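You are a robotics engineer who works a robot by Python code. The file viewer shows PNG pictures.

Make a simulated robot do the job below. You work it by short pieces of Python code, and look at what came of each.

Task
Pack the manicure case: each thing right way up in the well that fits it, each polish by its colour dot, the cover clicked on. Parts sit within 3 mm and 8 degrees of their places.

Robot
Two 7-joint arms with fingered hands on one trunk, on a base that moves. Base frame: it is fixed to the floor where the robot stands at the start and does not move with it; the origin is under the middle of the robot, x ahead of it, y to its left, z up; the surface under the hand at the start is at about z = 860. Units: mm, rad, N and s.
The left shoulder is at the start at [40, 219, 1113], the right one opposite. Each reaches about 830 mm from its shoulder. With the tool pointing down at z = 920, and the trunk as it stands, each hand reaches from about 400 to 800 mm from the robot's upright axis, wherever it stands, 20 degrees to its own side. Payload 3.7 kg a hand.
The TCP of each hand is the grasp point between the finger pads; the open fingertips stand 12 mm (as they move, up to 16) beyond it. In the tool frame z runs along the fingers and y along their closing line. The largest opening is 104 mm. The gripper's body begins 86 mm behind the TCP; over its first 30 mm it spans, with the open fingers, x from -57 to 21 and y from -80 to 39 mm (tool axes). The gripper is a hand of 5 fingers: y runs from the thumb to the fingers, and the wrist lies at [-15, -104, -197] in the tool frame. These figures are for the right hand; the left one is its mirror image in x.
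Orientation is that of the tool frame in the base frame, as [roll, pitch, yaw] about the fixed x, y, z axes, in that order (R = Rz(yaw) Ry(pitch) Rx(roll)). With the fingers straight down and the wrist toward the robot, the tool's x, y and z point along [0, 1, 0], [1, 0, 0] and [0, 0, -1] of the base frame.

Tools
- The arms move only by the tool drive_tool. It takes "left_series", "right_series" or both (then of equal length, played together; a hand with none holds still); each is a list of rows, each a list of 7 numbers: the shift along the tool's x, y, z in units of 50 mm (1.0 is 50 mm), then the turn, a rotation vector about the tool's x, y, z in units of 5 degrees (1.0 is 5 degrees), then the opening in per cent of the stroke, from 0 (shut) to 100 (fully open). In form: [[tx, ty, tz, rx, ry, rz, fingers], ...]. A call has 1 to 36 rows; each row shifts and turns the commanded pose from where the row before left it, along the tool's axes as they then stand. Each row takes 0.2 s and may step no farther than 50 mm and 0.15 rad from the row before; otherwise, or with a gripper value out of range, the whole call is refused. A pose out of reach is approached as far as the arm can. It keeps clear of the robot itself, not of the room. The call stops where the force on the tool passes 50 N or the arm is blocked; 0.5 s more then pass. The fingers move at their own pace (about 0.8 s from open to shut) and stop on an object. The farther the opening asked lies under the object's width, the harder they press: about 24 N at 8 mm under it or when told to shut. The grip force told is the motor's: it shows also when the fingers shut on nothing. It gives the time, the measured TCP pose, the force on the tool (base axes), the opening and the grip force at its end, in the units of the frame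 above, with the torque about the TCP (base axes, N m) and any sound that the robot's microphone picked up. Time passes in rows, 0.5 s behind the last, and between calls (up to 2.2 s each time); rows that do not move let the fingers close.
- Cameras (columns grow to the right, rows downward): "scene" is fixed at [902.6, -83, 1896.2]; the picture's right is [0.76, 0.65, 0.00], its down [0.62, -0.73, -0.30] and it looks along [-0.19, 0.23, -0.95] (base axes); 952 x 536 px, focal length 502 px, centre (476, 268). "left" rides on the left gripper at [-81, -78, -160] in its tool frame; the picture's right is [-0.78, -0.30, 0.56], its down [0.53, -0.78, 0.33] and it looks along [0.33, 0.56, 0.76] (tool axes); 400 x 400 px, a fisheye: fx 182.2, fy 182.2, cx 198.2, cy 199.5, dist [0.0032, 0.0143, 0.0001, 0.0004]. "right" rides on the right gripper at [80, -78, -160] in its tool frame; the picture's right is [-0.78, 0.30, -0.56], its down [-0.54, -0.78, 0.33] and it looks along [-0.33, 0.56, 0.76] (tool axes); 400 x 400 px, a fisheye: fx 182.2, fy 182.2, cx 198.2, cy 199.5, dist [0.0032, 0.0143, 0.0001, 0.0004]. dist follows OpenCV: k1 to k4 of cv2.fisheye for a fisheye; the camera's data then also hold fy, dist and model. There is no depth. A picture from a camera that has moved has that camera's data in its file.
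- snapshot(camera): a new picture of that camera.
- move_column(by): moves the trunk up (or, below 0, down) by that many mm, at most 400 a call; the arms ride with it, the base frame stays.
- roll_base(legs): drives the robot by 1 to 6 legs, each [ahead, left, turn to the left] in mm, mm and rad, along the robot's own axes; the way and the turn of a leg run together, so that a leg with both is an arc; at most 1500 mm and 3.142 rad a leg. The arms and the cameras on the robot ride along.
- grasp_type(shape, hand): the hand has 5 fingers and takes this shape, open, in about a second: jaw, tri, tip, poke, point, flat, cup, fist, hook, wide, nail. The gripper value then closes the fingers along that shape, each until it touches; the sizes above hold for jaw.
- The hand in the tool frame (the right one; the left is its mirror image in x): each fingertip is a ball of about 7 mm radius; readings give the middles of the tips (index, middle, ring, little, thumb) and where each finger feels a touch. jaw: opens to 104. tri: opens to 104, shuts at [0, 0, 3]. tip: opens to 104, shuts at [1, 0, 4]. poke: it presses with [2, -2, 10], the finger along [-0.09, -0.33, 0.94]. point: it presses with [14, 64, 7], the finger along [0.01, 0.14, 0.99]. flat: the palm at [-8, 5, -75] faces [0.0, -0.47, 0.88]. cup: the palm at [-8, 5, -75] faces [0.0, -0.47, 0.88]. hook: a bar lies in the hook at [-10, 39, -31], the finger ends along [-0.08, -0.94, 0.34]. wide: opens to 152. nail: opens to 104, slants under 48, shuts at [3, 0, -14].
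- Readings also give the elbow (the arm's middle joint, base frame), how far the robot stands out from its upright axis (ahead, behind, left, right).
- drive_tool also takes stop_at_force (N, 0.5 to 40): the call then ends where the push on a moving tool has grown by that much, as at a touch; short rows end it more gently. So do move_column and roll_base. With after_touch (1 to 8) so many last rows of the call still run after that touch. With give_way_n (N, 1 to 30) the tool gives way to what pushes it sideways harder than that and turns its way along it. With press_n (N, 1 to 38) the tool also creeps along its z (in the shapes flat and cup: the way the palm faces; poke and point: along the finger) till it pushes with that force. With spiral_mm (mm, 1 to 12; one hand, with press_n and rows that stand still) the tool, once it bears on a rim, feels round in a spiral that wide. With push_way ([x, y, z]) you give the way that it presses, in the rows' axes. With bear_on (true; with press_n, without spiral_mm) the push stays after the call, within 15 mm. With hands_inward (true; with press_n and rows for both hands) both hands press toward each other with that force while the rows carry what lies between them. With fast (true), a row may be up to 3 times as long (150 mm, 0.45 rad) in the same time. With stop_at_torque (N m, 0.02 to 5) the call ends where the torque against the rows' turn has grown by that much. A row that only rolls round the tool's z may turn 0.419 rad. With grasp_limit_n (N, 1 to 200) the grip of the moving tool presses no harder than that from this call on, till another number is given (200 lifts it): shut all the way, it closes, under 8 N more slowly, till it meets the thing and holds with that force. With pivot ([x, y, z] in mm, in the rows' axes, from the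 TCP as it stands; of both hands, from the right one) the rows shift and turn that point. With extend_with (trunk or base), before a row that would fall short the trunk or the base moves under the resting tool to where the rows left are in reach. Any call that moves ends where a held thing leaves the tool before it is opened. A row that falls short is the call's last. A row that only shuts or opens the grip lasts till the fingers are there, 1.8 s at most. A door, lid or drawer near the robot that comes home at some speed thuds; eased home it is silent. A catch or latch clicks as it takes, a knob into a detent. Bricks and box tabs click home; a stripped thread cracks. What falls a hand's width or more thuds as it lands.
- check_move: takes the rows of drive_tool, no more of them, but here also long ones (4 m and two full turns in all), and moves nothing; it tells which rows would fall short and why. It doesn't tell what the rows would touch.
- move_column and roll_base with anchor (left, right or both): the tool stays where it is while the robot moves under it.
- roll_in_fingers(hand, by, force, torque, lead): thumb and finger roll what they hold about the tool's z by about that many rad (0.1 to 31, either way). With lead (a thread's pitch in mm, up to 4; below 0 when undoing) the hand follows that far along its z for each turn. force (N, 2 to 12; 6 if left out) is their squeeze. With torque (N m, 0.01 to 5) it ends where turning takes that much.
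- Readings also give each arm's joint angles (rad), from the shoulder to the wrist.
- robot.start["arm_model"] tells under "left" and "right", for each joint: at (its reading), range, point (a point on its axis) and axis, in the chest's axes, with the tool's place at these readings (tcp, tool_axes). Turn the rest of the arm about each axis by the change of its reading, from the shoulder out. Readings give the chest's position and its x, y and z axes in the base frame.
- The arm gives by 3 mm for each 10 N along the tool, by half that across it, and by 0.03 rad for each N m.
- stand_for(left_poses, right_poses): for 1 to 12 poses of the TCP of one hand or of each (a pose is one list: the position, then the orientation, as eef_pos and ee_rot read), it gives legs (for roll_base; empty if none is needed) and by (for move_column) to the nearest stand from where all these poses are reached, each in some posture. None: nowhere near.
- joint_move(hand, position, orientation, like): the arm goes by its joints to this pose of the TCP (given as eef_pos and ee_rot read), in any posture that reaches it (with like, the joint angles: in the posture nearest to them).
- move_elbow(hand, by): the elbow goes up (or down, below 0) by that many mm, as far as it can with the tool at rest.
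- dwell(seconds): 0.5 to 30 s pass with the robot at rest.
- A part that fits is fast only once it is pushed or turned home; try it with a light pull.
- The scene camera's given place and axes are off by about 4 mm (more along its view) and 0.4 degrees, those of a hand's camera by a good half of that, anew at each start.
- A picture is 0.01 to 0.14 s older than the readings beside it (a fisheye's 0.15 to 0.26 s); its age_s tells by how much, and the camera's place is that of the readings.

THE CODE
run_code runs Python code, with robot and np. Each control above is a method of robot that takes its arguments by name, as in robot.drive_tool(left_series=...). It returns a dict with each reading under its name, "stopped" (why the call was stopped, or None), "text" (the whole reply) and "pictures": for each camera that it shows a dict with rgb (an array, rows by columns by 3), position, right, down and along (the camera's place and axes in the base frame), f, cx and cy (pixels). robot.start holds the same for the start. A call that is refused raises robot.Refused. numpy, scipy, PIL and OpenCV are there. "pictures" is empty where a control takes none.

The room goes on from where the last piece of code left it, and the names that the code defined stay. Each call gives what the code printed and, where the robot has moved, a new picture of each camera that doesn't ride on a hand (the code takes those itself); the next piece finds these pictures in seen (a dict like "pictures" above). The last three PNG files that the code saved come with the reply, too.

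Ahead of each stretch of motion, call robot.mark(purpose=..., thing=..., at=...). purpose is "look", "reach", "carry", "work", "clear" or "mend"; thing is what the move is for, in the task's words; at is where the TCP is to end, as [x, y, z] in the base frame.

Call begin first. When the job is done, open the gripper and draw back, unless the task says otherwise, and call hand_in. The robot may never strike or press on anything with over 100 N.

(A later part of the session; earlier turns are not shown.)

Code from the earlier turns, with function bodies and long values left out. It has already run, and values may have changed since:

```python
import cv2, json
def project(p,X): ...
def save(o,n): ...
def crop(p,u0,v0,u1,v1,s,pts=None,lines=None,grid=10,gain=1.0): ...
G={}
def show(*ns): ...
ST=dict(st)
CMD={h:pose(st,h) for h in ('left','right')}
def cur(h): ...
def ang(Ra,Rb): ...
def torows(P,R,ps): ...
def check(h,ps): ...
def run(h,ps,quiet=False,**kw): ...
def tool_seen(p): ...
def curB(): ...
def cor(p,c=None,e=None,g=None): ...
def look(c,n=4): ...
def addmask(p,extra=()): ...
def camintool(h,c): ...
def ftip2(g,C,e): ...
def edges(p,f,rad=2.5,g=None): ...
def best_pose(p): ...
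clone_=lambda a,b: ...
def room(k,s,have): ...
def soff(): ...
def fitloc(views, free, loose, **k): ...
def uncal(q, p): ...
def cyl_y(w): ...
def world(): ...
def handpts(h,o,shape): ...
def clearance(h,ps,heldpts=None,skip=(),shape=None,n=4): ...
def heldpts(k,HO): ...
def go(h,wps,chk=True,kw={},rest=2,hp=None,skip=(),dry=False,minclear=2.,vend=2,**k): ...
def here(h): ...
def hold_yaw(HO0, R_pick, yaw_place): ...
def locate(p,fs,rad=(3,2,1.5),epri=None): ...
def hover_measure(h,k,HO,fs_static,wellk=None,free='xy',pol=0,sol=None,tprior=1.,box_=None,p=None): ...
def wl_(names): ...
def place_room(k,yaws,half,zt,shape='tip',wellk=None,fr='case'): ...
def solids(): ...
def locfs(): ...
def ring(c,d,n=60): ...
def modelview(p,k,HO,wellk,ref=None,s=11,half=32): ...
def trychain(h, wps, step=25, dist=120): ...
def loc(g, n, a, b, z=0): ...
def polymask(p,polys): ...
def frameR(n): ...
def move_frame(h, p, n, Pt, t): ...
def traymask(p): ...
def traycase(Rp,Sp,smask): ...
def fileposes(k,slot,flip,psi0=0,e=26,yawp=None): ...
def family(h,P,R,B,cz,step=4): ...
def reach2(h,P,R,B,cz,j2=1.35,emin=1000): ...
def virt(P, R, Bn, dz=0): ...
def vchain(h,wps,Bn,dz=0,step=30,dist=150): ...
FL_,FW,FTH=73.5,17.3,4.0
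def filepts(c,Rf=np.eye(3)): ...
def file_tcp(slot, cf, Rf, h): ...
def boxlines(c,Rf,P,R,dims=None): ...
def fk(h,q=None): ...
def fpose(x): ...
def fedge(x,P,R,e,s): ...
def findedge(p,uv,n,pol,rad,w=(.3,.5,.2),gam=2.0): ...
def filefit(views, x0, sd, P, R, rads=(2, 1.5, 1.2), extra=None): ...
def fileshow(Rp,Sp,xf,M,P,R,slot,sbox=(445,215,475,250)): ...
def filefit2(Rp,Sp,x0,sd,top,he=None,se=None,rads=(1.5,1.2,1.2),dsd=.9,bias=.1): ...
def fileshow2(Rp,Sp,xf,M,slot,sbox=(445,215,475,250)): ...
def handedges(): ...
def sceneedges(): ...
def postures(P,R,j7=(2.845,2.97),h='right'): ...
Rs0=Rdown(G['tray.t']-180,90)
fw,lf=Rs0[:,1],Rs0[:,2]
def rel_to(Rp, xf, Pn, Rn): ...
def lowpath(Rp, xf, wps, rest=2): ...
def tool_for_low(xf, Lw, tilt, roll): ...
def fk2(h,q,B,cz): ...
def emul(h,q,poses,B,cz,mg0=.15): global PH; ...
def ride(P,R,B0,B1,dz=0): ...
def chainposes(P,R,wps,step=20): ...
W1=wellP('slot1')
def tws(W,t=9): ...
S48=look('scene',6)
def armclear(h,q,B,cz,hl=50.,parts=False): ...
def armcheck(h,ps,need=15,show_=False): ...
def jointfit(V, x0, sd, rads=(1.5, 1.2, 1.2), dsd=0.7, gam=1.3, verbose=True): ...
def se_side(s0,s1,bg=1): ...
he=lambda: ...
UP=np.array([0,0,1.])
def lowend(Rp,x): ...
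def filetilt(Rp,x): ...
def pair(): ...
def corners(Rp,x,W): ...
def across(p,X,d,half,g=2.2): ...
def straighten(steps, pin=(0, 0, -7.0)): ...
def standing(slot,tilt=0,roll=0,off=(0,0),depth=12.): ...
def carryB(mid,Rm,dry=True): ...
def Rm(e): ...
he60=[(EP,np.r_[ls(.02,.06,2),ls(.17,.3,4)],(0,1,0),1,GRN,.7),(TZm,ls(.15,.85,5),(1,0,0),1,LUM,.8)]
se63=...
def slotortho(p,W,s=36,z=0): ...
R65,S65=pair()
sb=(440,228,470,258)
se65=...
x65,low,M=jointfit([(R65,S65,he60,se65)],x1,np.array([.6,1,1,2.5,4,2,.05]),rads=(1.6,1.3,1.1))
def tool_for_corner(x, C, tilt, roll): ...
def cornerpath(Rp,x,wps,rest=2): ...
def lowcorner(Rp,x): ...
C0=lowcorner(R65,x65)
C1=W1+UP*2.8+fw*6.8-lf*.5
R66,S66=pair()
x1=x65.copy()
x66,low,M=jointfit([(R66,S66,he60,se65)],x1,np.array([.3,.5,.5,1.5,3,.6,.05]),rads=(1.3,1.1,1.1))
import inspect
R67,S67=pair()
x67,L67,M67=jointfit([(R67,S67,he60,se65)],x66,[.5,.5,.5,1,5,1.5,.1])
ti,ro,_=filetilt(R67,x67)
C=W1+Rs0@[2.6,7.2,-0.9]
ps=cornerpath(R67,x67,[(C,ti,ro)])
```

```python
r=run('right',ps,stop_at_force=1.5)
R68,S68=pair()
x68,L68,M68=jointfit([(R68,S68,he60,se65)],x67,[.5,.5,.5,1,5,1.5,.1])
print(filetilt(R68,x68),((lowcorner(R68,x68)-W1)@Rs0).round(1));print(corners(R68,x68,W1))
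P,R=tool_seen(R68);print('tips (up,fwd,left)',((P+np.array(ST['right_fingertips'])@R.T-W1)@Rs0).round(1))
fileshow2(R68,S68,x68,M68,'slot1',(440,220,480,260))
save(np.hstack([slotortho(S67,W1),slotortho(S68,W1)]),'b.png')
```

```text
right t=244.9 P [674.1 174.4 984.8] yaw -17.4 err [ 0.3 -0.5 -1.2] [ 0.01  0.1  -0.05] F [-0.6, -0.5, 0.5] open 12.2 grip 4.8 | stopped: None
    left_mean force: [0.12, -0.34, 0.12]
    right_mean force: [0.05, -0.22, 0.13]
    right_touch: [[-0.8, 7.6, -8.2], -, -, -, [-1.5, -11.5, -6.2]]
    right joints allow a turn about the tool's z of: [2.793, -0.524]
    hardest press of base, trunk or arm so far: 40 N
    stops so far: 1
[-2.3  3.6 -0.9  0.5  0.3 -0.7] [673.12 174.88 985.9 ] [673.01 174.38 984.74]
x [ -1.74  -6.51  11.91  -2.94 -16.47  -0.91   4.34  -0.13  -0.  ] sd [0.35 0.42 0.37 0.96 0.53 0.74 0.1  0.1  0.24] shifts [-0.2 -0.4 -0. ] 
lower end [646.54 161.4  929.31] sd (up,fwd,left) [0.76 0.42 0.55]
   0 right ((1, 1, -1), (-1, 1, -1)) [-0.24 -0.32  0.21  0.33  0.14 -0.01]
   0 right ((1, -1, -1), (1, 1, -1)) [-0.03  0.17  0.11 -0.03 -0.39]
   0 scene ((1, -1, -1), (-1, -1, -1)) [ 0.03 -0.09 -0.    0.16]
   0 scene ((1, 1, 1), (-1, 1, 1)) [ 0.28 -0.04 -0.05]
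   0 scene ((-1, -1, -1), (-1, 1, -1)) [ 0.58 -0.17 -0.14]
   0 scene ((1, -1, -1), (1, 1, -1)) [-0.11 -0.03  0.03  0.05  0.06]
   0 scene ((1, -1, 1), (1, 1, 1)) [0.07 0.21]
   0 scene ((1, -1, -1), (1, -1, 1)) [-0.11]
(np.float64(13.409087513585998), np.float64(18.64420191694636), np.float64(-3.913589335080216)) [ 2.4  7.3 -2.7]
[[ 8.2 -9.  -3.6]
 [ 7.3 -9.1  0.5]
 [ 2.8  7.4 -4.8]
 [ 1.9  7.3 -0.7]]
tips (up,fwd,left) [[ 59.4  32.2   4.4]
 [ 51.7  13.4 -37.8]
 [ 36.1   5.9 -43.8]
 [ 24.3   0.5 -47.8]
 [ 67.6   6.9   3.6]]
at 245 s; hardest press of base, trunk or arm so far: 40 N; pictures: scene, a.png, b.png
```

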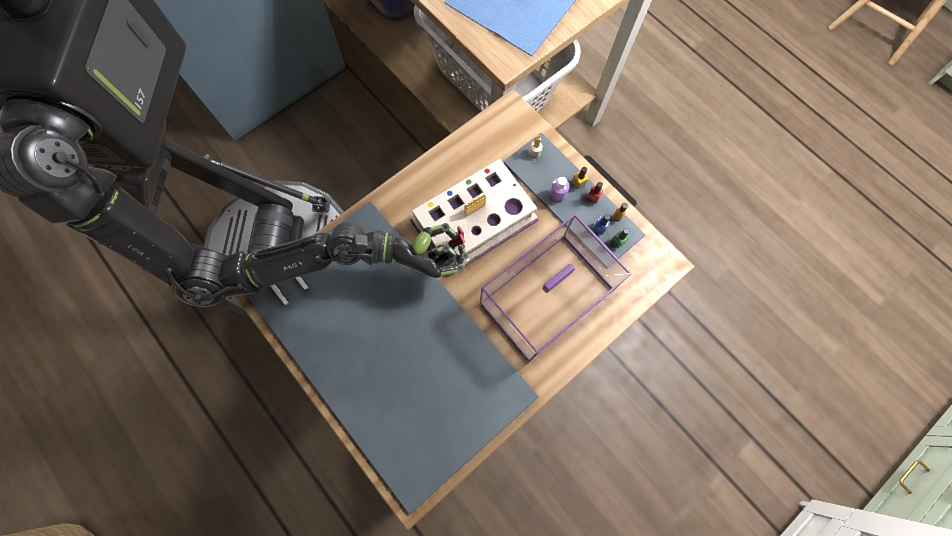

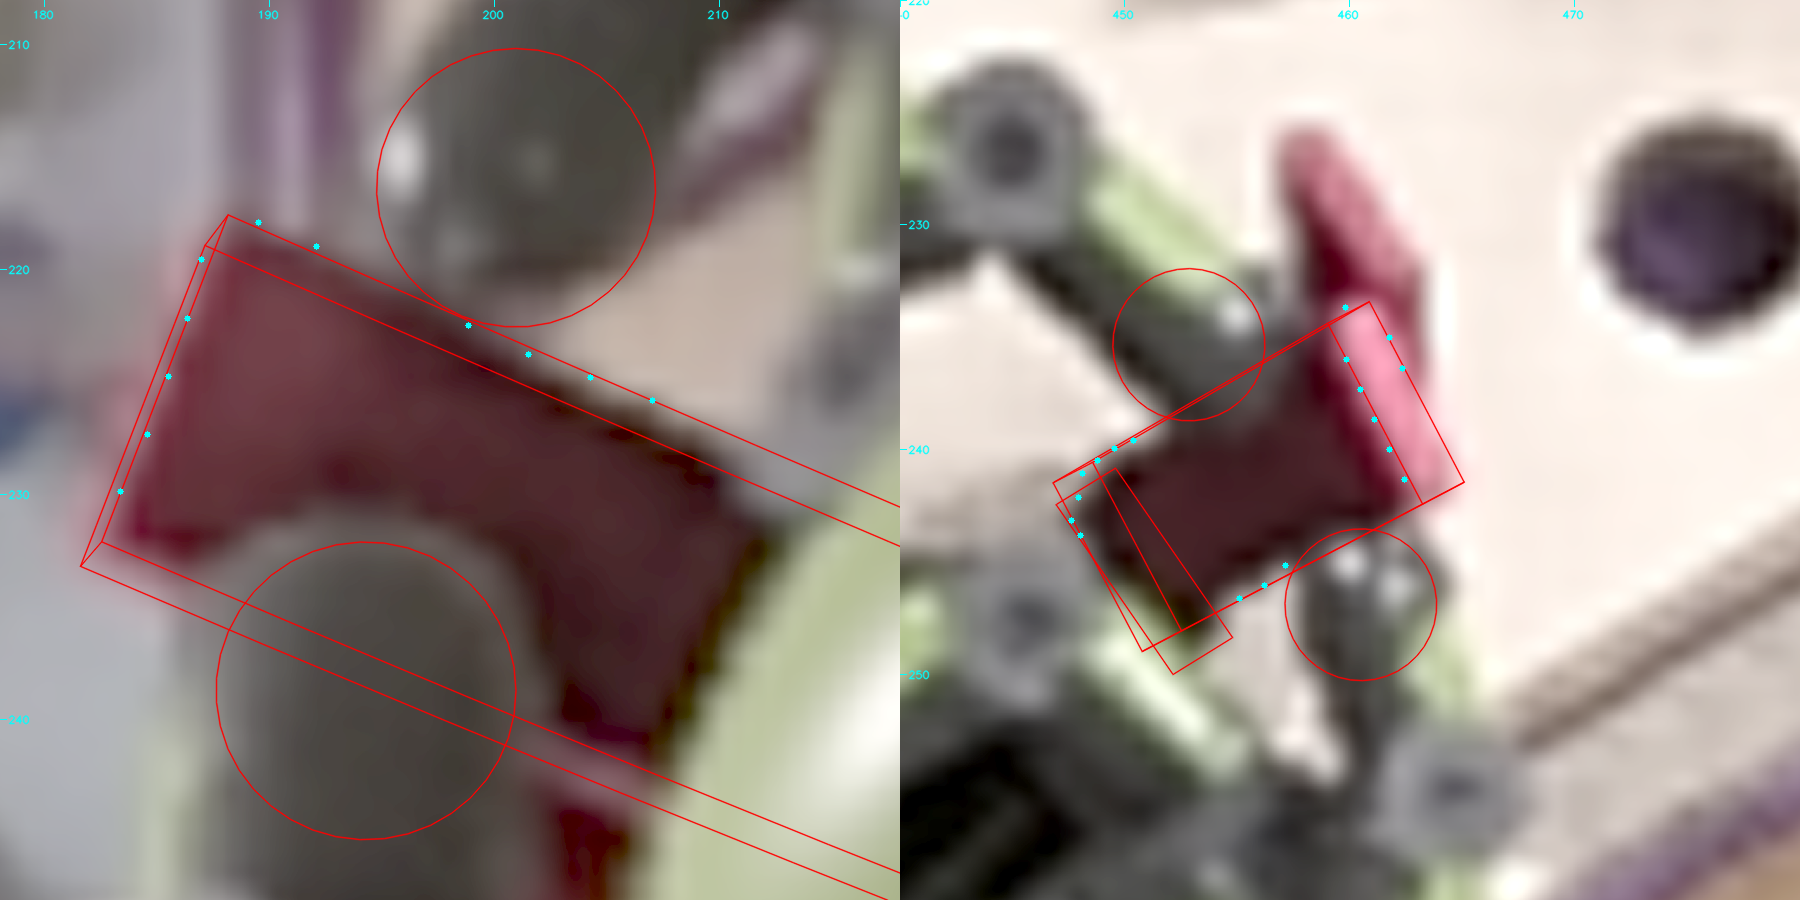

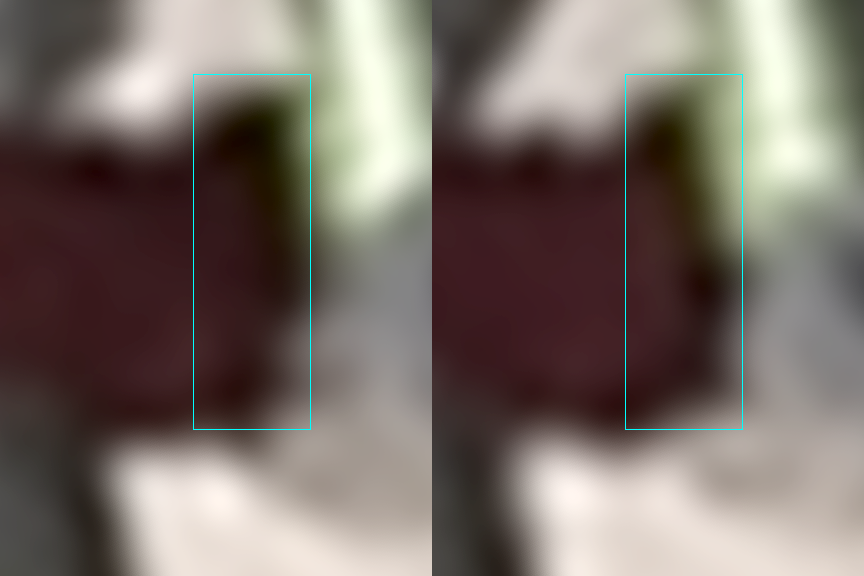

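```python
S68b=look('scene',16)
def so2(p,W,s=36,z=0,top=110):
    f=np.linspace(16,-18,34*s//2);l=np.linspace(16,-10,26*s//2);F,L=np.meshgrid(f,l,indexing='ij');X=W+F[...,None]*fw+L[...,None]*lf+UP*z;uv=project(cor(p),X).astype(np.float32)
    o=cv2.remap(p['rgb'].astype(np.float32),uv[...,0],uv[...,1],cv2.INTER_CUBIC);k=s/2
    a=np.ascontiguousarray(np.clip(o*255/top,0,255).astype(np.uint8));g=o@[.299,.587,.114];b=cv2.applyColorMap(np.clip(g*255/70,0,255).astype(np.uint8),cv2.COLORMAP_TURBO)[...,::-1].copy()
    for im in(a,b):
        cv2.rectangle(im,(int((16-3.25)*k),int((16-9.85)*k)),(int((16+3.25)*k),int((16+9.85)*k)),(0,255,255),1)
        for v in range(-10,17,2): cv2.putText(im,str(v),(int((16-v)*k)-6,12),0,.38,(0,255,255),1);cv2.line(im,(int((16-v)*k),14),(int((16-v)*k),24),(0,255,255))
    return np.vstack([a,b])
save(np.hstack([so2(S65,W1) if 'S65' in globals() else so2(S66,W1),so2(S67,W1),so2(S68b,W1)]),'a.png')
save(np.hstack([crop(cor(p),178,208,228,258,14,gain=2.0) for p in(R67,R68)]),'b.png')
print(he60,se65,se63,sep='\n')
```

```text
[(((1, 1, -1), (-1, 1, -1)), array([0.02      , 0.06      , 0.17      , 0.21333333, 0.25666667,
       0.3       ]), (0, 1, 0), 1, (0, 1, 0), 0.7), (((1, -1, -1), (1, 1, -1)), array([0.15 , 0.325, 0.5  , 0.675, 0.85 ]), (1, 0, 0), 1, (0.3, 0.5, 0.2), 0.8)]
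[(((1, -1, -1), (-1, -1, -1)), array([0.7       , 0.76666667, 0.83333333, 0.9       ]), (0, -1, 0), 1, (0, 1, 0), 0.25), (((1, 1, 1), (-1, 1, 1)), array([0.6 , 0.69, 0.78]), (0, 1, 0), 1, (0, 1, 0), 0.3), (((-1, -1, -1), (-1, 1, -1)), [0.13, 0.22, 0.31], (0, 0, -1), 1, (0, 1, 0), 0.25), (((1, -1, -1), (1, 1, -1)), array([0.2   , 0.3625, 0.525 , 0.6875, 0.85  ]), (0, 0, 1), 1, (1, 0, 0), 0.3), (((1, -1, 1), (1, 1, 1)), array([0.2       , 0.36666667, 0.53333333, 0.7       ]), (0, 0, 1), -1, (0.3, 0.5, 0.2), 0.5), (((1, -1, -1), (1, -1, 1)), [0.5], (0, -1, 0), -1, (0.3, 0.5, 0.2), 0.6)]
[(((1, -1, -1), (-1, -1, -1)), array([0.4 , 0.48, 0.56, 0.64, 0.72, 0.8 ]), (0, -1, -1), 1, (0, 1, 0), 0.25), (((1, -1, 1), (1, 1, 1)), array([0.15      , 0.33333333, 0.51666667, 0.7       ]), (0, 0, 1), 1, (0, 1, 0), 0.35), (((1, -1, -1), (1, 1, -1)), array([0.25      , 0.43333333, 0.61666667, 0.8       ]), (0, 0, 1), 1, (1, 0, 0), 0.3), (((1, -1, -1), (1, -1, 1)), [0.7], (0, -1, 0), 1, (0, 1, 0), 0.5)]
at 245 s; hardest press of base, trunk or arm so far: 40 N; pictures: a.png, b.png
```

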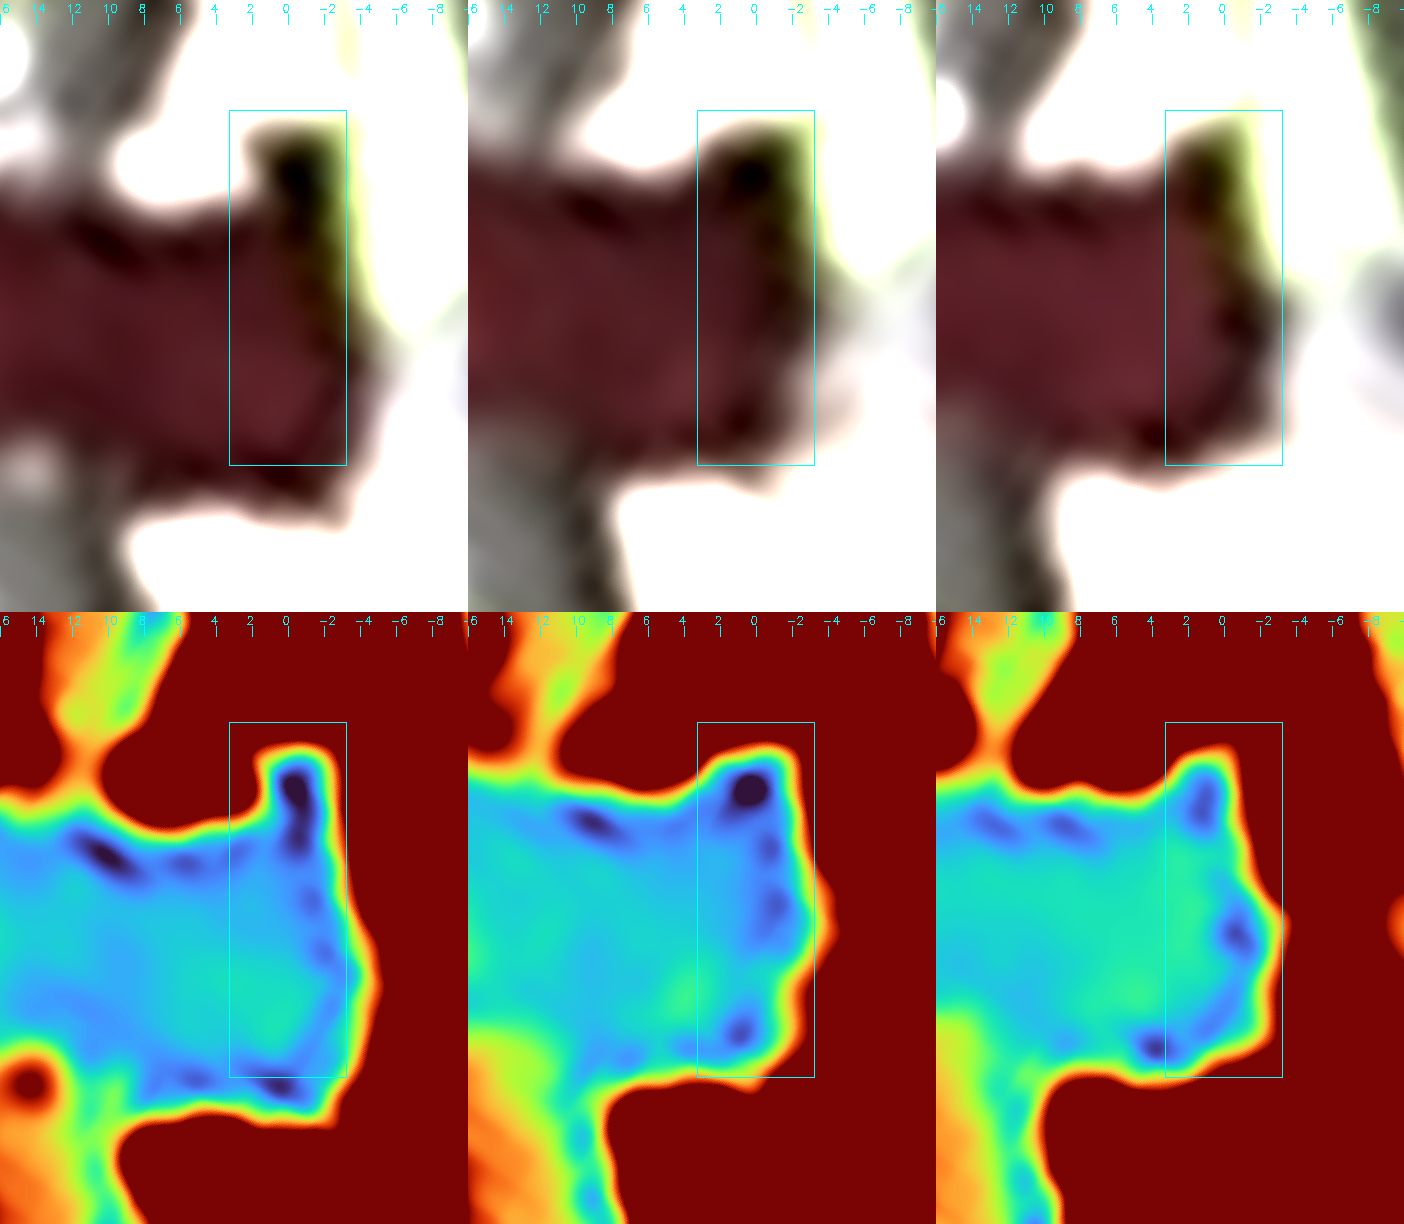

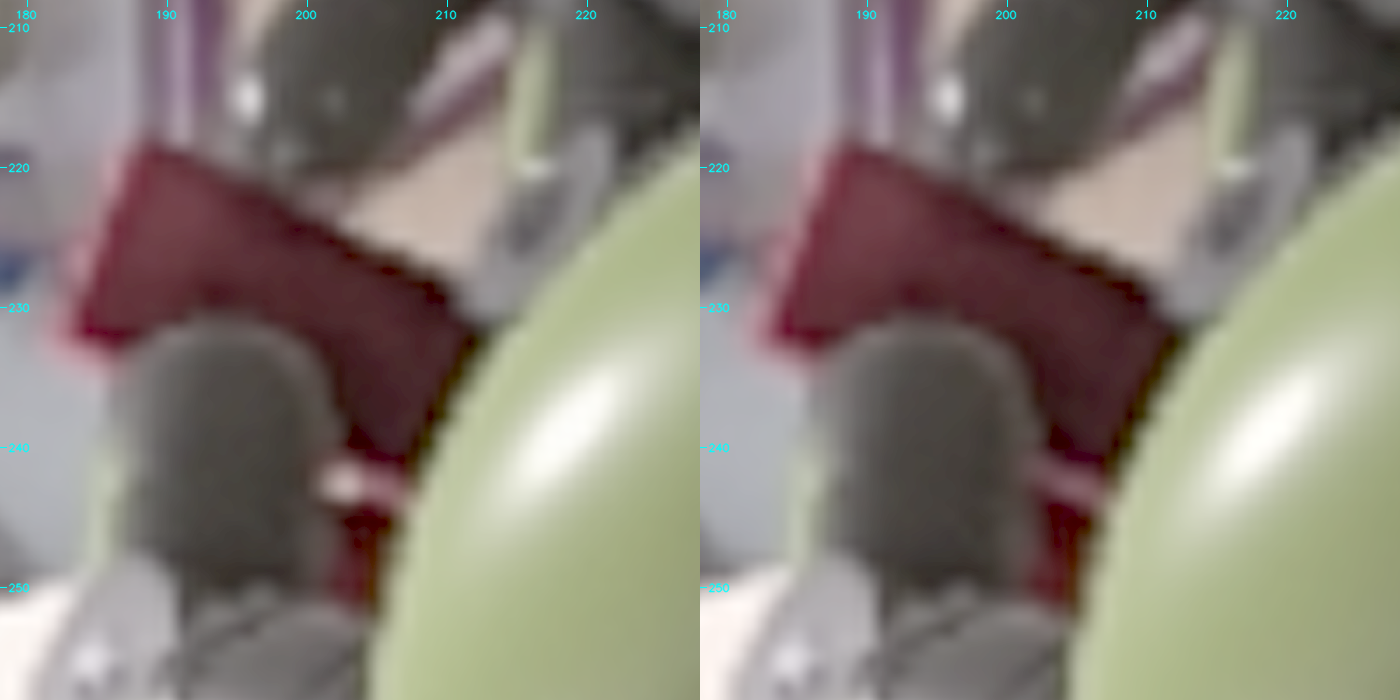

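```python
ps=straighten([(0.2,1.5,-0.3,0,0),(0.5,3.0,-0.6,0,0),(0.8,4.3,-0.8,0,0),(1.0,5.5,-0.8,0,0)]);ps+=[ps[-1]]*2
armcheck('right',ps,need=10)
r=run('right',ps,stop_at_force=1.5)
R69,S69=pair()
se69=[e for e in se65 if e[0]!=((-1,-1,-1),(-1,1,-1))]
x67b=x67.copy();x67b[4]=-14.5
x69,L69,M69=jointfit([(R69,S69,he60,se69)],x67b,[.5,.5,.5,1,1.0,1.5,.1])
print(filetilt(R69,x69),((lowcorner(R69,x69)-W1)@Rs0).round(1));print(corners(R69,x69,W1))
P,R=tool_seen(R69);print('tips (up,fwd,left)',((P+np.array(ST['right_fingertips'])@R.T-W1)@Rs0).round(1))
fileshow2(R69,S69,x69,M69,'slot1',(440,220,480,260))
save(np.hstack([so2(S68b,W1),so2(look('scene',12),W1)]),'b.png')
save(np.hstack([crop(cor(p),178,208,228,258,14,gain=2.0) for p in(R68,R69)]),'c.png')
```

```text
arm clearance (elbow, forearm, wrist) [40. 26. 65.] end [ 0.37  0.31 -0.32  1.5  -0.3  -0.45  2.58] elbow [ 332. -209.  950.] jump 0.01
right t=246.3 P [673.8 174.4 979.5] yaw -17.4 err [-0.8  1.2  0.2] [-0.09 -0.01  0.07] F [-0.6, 0.8, 1.3] open 12.3 grip 5.2 | stopped: None
    left_mean force: [-0.28, -0.1, -0.12]
    right_mean force: [-0.37, -0.05, 0.8]
    right_touch: [[-1.0, 8.2, -8.6], -, -, [-52.0, 14.1, -47.5], [-1.1, -9.9, -7.4]]
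    right joints allow a turn about the tool's z of: [2.618, -0.524]
    hardest press of base, trunk or arm so far: 40 N
    stops so far: 1
[-1.4  2.4 -0.5 -0.1  0.2  0.7] [673.41 174.61 980.68] [672.71 174.38 979.44]
x [ -1.27  -6.49  12.23  -2.72 -14.45  -0.63   4.35   0.05   0.27] sd [0.43 0.43 0.44 0.99 0.97 0.73 0.1  0.1  0.32] shifts [ 0.1 -0.4 -0.1] 
lower end [647.99 163.15 923.8 ] sd (up,fwd,left) [0.81 0.43 1.23]
   0 right ((1, 1, -1), (-1, 1, -1)) [-0.25 -0.35  0.33  0.12 -0.1  -0.27]
   0 right ((1, -1, -1), (1, 1, -1)) [-0.02  0.17 -0.32 -0.31 -0.44]
   0 scene ((1, -1, -1), (-1, -1, -1)) [ 0.16  0.03 -0.01 -0.2 ]
   0 scene ((1, 1, 1), (-1, 1, 1)) [ 0.13 -0.15 -0.06]
   0 scene ((1, -1, -1), (1, 1, -1)) [ 0.17  0.13  0.01 -0.06 -0.18]
   0 scene ((1, -1, 1), (1, 1, 1)) [-0.13  0.23]
   0 scene ((1, -1, -1), (1, -1, 1)) [0.03]
(np.float64(11.286912776588844), np.float64(18.93019335873415), np.float64(-3.7897483959641542)) [-3.2  8.2 -0.6]
[[ 2.7 -8.1 -1.5]
 [ 1.9 -8.1  2.6]
 [-2.8  8.2 -2.7]
 [-3.6  8.2  1.4]]
tips (up,fwd,left) [[ 55.5  34.    4.4]
 [ 46.5  13.7 -38. ]
 [ 30.9   6.2 -44. ]
 [ 19.1   0.8 -48. ]
 [ 63.6   7.4   3.5]]
at 246 s; hardest press of base, trunk or arm so far: 40 N; pictures: scene, a.png, b.png, c.png
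```

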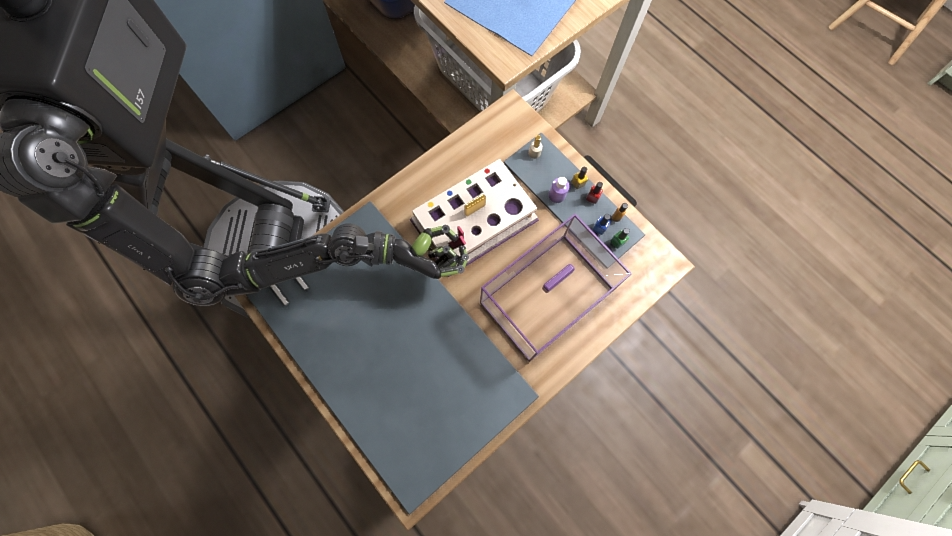

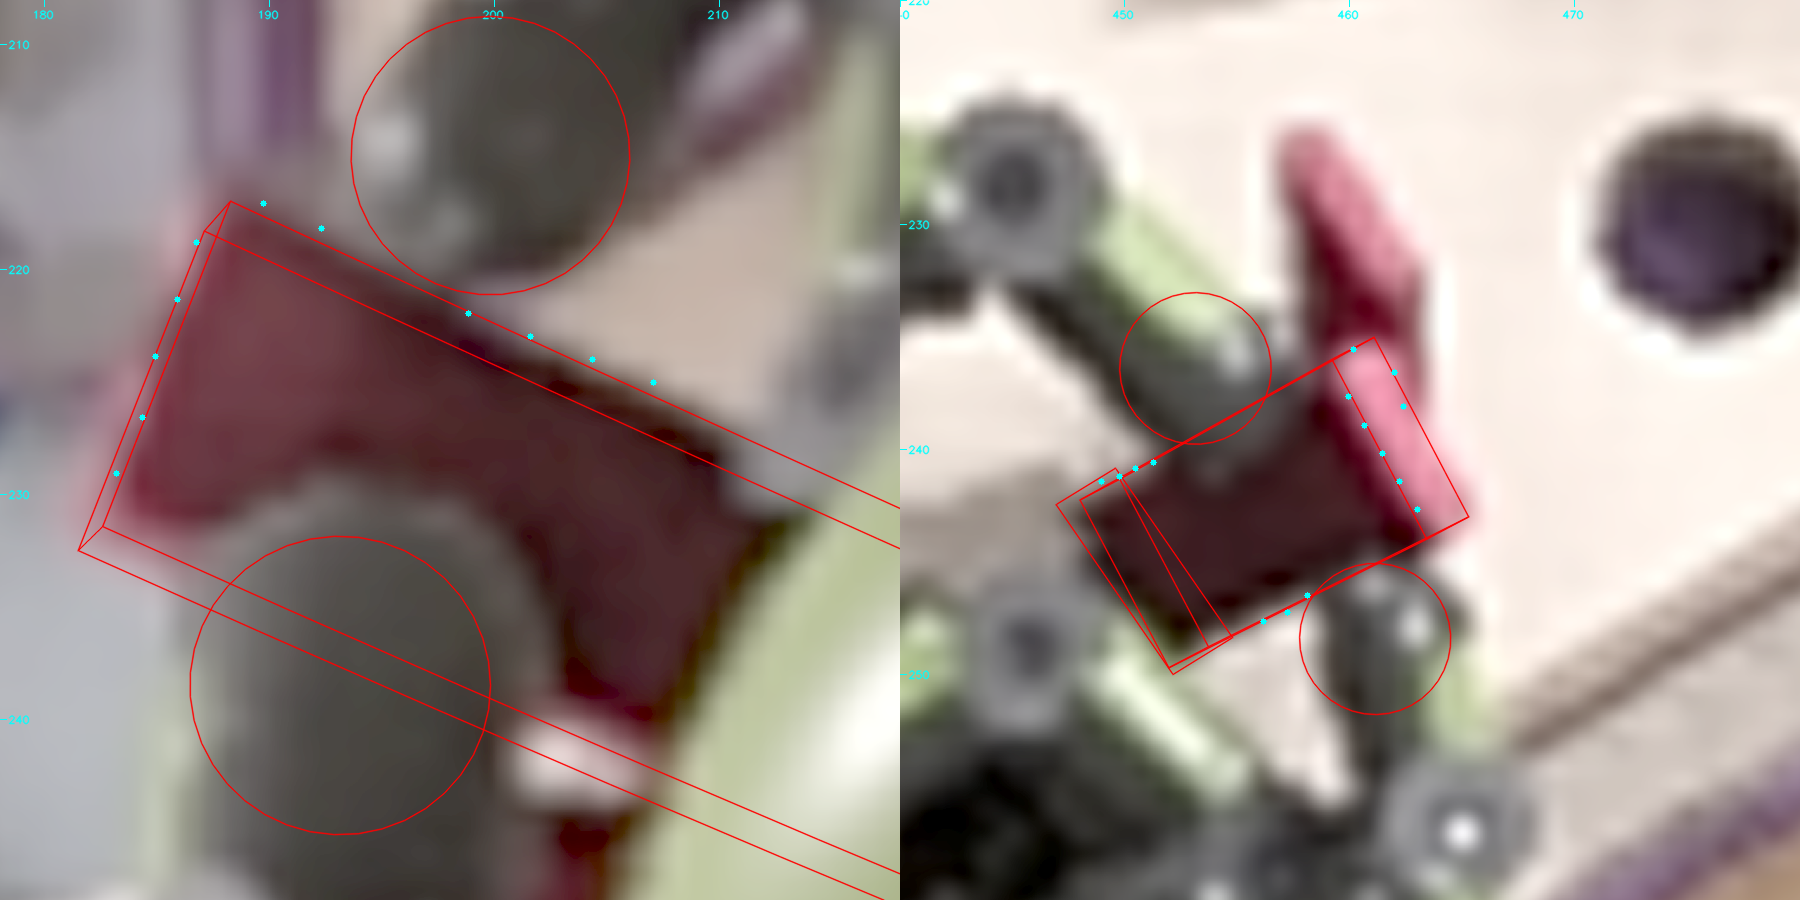

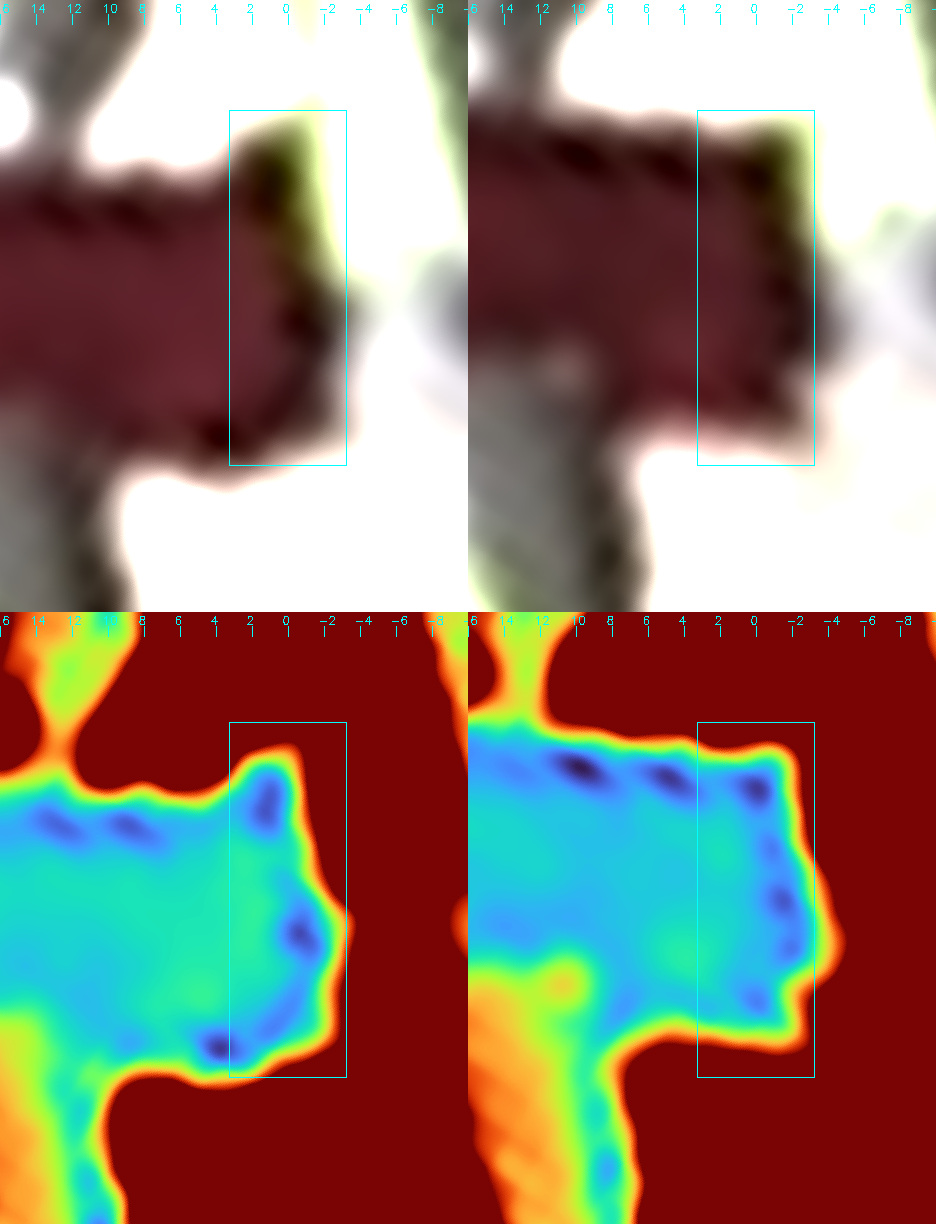

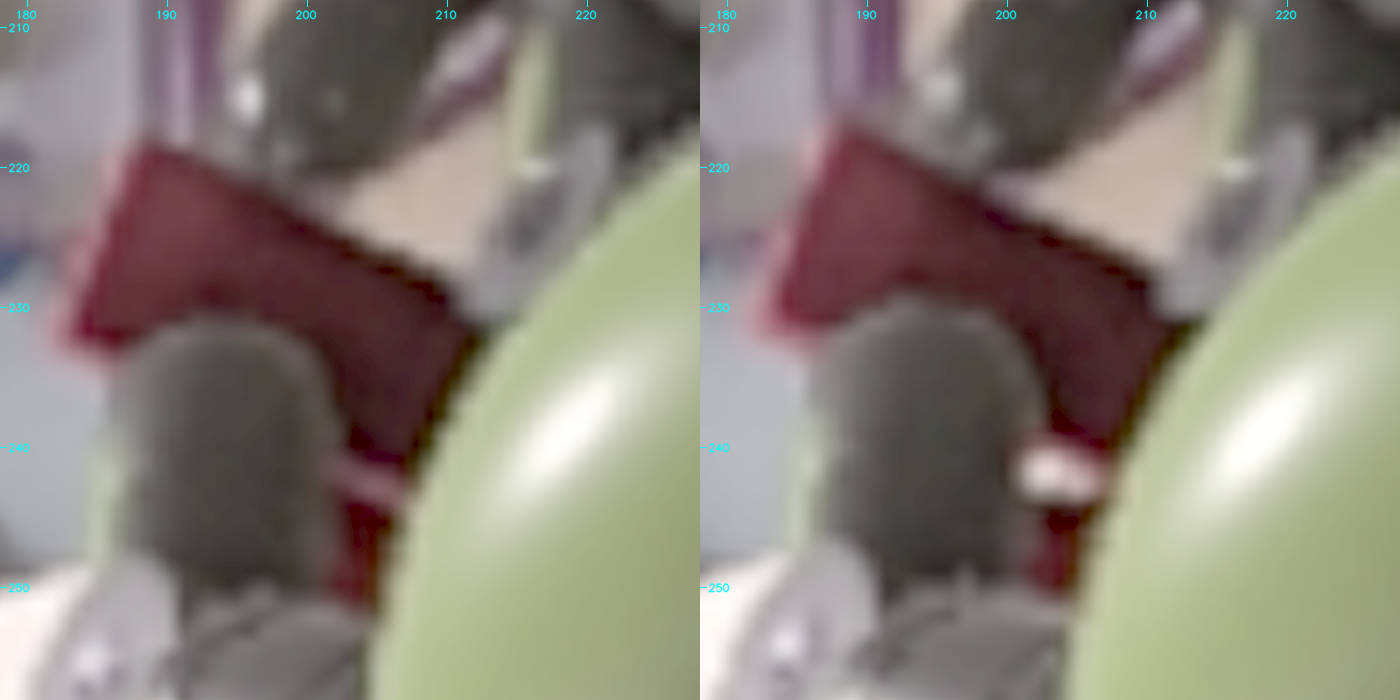

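```python
P,R=tool_seen(R69);tp=np.array([-52.,14.1,-47.5])
print('touch',((P+R@tp-W1)@Rs0).round(1));print(ST['right_fingertips'])
show('tray','w_slot1','w_slot2');print([ (k,round(v,1)) for k,v in G.items() if k.startswith('s_tray') or k.startswith('tr.')])
print(world()['tray'][0] if not isinstance(world()['tray'],dict) else world()['tray'])
print('tool axes in (up,fwd,left)\n',(Rs0.T@R).round(3))
print('tray corners',[((X-W1)@Rs0).round(1) for X in [loc(G,'tray',a,b) for a in(-116,116) for b in(-70,70)]])
for d,t,r_,ih in [(-3.2,11.3,19,-14.45),(-3.5,11.3,12,-14.45),(-4,11.3,6,-14.45),(-7,11,5,-14.45),(-9,11,5,-14.45),(-9,11,5,-20),(-9,5,5,-26),(-11,3,3,-30)]:
    xx=x69.copy();xx[4]=ih
    Pn,Rn=tool_for_corner(xx,W1+Rs0@[d,8.2,-0.6],t,r_)
    print(d,t,r_,ih,'touch pt',((Pn+Rn@tp-W1)@Rs0).round(1),'little tip',((Pn+Rn@np.array(ST['right_fingertips'][3])-W1)@Rs0).round(1),end=' ')
    armcheck('right',[(*rel_to(R69,x69,Pn,Rn),0)],need=-99)
```

```text
touch [  0.1  15.5 -26.1]
[[4.2, 12.6, -13.2], [-8.1, -2.7, -56.8], [-24.9, -4.5, -64.0], [-37.5, -5.6, -68.8], [3.2, -15.2, -14.7]]
tray x=632.0(0.1) y=257.7(0.1) z=924.3(0.2) t=163.7(0.1) sa=0.0(0.2) sb=0.0(0.3)
w_slot1 a=86.2(0.3) b=-41.9(0.3) w=6.5(0.2) l=19.7(0.5)
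w_slot2 a=62.3(0.3) b=-41.9(0.3) w=6.6(0.3) l=19.6(0.5)
[('s_tray.w', 224.0), ('s_tray.l', 140.0)]
632.0146383474785
tool axes in (up,fwd,left)
 [[ 0.942 -0.331  0.056]
 [ 0.329  0.943  0.04 ]
 [-0.066 -0.02   0.998]]
tray corners [array([  0. ,  28.1, 202.2]), array([   0. , -111.9,  202.2]), array([ -0. ,  28.1, -29.8]), array([  -0. , -111.9,  -29.8])]
-3.2 11.3 19 -14.45 touch pt [ -0.   15.7 -26.4] little tip [ 19.    1.1 -48.3] arm clearance (elbow, forearm, wrist) [42. 26. 66.] end [ 0.37  0.31 -0.31  1.5  -0.29 -0.45  2.56] elbow [ 331. -208.  950.] jump 0.01
-3.5 11.3 12 -14.45 touch pt [  0.6  15.9 -26.3] little tip [ 17.7  -0.4 -48.5] arm clearance (elbow, forearm, wrist) [40. 20. 53.] end [ 0.34  0.28 -0.29  1.48 -0.41 -0.35  2.54] elbow [ 321. -205.  945.] jump 0.11
-4 11.3 6 -14.45 touch pt [  0.9  15.9 -26.1] little tip [ 16.3  -1.5 -48.7] arm clearance (elbow, forearm, wrist) [38. 15. 42.] end [ 0.32  0.24 -0.24  1.46 -0.51 -0.25  2.5 ] elbow [ 310. -200.  939.] jump 0.21
-7 11 5 -14.45 touch pt [ -2.1  15.9 -26.1] little tip [ 12.9  -1.7 -48.8] arm clearance (elbow, forearm, wrist) [40. 13. 36.] end [ 0.31  0.22 -0.21  1.45 -0.52 -0.22  2.47] elbow [ 304. -195.  937.] jump 0.23
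-9 11 5 -14.45 touch pt [ -4.1  15.9 -26.1] little tip [ 10.9  -1.7 -48.8] arm clearance (elbow, forearm, wrist) [40. 12. 34.] end [ 0.31  0.22 -0.21  1.44 -0.54 -0.21  2.49] elbow [ 303. -195.  937.] jump 0.24
-9 11 5 -20 touch pt [ -7.5  15.6 -20.7] little tip [  5.3  -2.3 -44.6] arm clearance (elbow, forearm, wrist) [37.  3. 19.] end [ 0.29  0.07 -0.05  1.38 -0.49 -0.04  2.32] elbow [ 277. -164.  930.] jump 0.41
-9 5 5 -26 touch pt [-11.9  15.3 -14.2] little tip [ -4.3  -2.8 -40.1] arm clearance (elbow, forearm, wrist) [ 53.  -8. -10.] end [ 0.31 -0.05  0.11  1.23 -0.34  0.28  2.14] elbow [ 259. -130.  931.] jump 0.73
-11 3 3 -30 touch pt [-15.2  15.2  -9.6] little tip [-10.9  -3.1 -36. ] arm clearance (elbow, forearm, wrist) [ 53. -29. -28.] end [ 0.35 -0.07  0.13  1.1  -0.24  0.47  2.05] elbow [ 264. -121.  936.] jump 0.92
at 246 s; hardest press of base, trunk or arm so far: 40 N; pictures: none, as the robot has not moved
```

```python
CMD['right']=cur('right')
def rimC(d,t,ro,f=9.6,l=-0.4): return (W1+Rs0@[-d,f-d*np.tan(np.radians(ro)),l-d*np.tan(np.radians(t))],t,ro)
wps=[rimC(*w) for w in [(3.1,11.6,17.5),(3.1,12,15),(3.2,12.4,12.5),(3.4,12.8,10),(4.0,13,8),(4.8,13.3,6.2),(5.4,13.5,5)]]
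ps=cornerpath(R69,x69,wps)
for (C,t,ro),p_ in zip(wps,ps):
    Pn,Rn=tool_for_corner(x69,C,t,ro);print(((p_[0]-CMD['right'][0])@Rs0).round(1),'touch',((Pn+Rn@tp-W1)@Rs0).round(1))
armcheck('right',ps,need=10);print(check('right',ps)[:80])
r=run('right',ps,stop_at_force=2.0)
R70,S70=pair()
x70,L70,M70=jointfit([(R70,S70,he60,se63)],x69,[.5,.5,.5,1,2.0,1.5,.1])
print(filetilt(R70,x70),((lowcorner(R70,x70)-W1)@Rs0).round(1));print(corners(R70,x70,W1))
fileshow2(R70,S70,x70,M70,'slot1',(440,215,480,255))
save(np.hstack([so2(S69,W1),so2(look('scene',12),W1)]),'b.png')
save(np.hstack([crop(cor(p),178,208,228,258,14,gain=2.0) for p in(R69,R70)]),'c.png')
```

```text
[ 0.3 -1.2 -0.1] touch [  0.4  16.1 -26.8]
[ 0.6 -3.8  0.4] touch [  0.9  16.4 -26.7]
[ 0.7 -6.4  0.9] touch [  1.3  16.5 -26.7]
[ 0.6 -9.   1.3] touch [  1.6  16.7 -26.7]
[ -0.  -11.2   1.4] touch [  1.4  16.7 -26.7]
[ -0.9 -13.2   1.5] touch [  0.9  16.8 -26.9]
[ -1.6 -14.4   1.5] touch [  0.6  16.9 -27. ]
arm clearance (elbow, forearm, wrist) [39. 17. 45.] end [ 0.33  0.27 -0.28  1.47 -0.48 -0.29  2.48] elbow [ 317. -205.  943.] jump 0.04
every row is in reach
right fingertips at the last pose, as now bent (base frame
right t=248.3 P [661.4 179.8 978.3] yaw -15.0 err [ 1.  -0.1  0.4] [ 0.03 -0.22 -0.27] F [-0.5, 0.8, 0.1] open 12.3 grip 5.1 | stopped: None
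    left_mean force: [-0.2, 0.16, 0.15]
    right_mean force: [-0.05, -0.28, 0.56]
    right_touch: [[0.3, 8.8, -7.6], -, -, -, [-0.7, -9.2, -7.3]]
    right joints allow a turn about the tool's z of: [2.967, -1.571]
    hardest press of base, trunk or arm so far: 40 N
    stops so far: 1
[-1.3  2.8 -2.5 -0.5  0.   0.4] [659.79 179.32 978.56] [660.31 179.78 978.24]
x [ -1.06  -6.36  12.34  -2.89 -13.97  -0.45   4.41  -0.02   0.07] sd [0.38 0.43 0.38 1.01 1.49 0.97 0.12 0.22 0.25] shifts [0.3 0.3 0. ] 
lower end [648.35 162.12 919.19] sd (up,fwd,left) [0.81 1.15 1.71]
   0 right ((1, 1, -1), (-1, 1, -1)) [-0.38 -0.1   0.33  0.12 -0.67  0.26]
   0 right ((1, -1, -1), (1, 1, -1)) [ 0.11  0.18  0.13 -0.16 -0.45]
   0 scene ((1, -1, -1), (-1, -1, -1)) [ 0.27  0.03 -0.08  0.01 -0.02 -0.03]
   0 scene ((1, -1, 1), (1, 1, 1)) [-1.58 -1.6  -1.82 -1.92]
   0 scene ((1, -1, -1), (1, 1, -1)) [0.54 0.46 0.37 0.29]
   0 scene ((1, -1, -1), (1, -1, 1)) [-0.13]
(np.float64(12.996411856073555), np.float64(5.069271050944604), np.float64(-1.5346091772720207)) [-5.8  9.3 -1.2]
[[-3.9 -7.9 -2.8]
 [-4.8 -7.9  1.3]
 [-5.3  9.3 -3.2]
 [-6.3  9.3  0.9]]
at 248 s; hardest press of base, trunk or arm so far: 40 N; pictures: scene, a.png, b.png, c.png
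```

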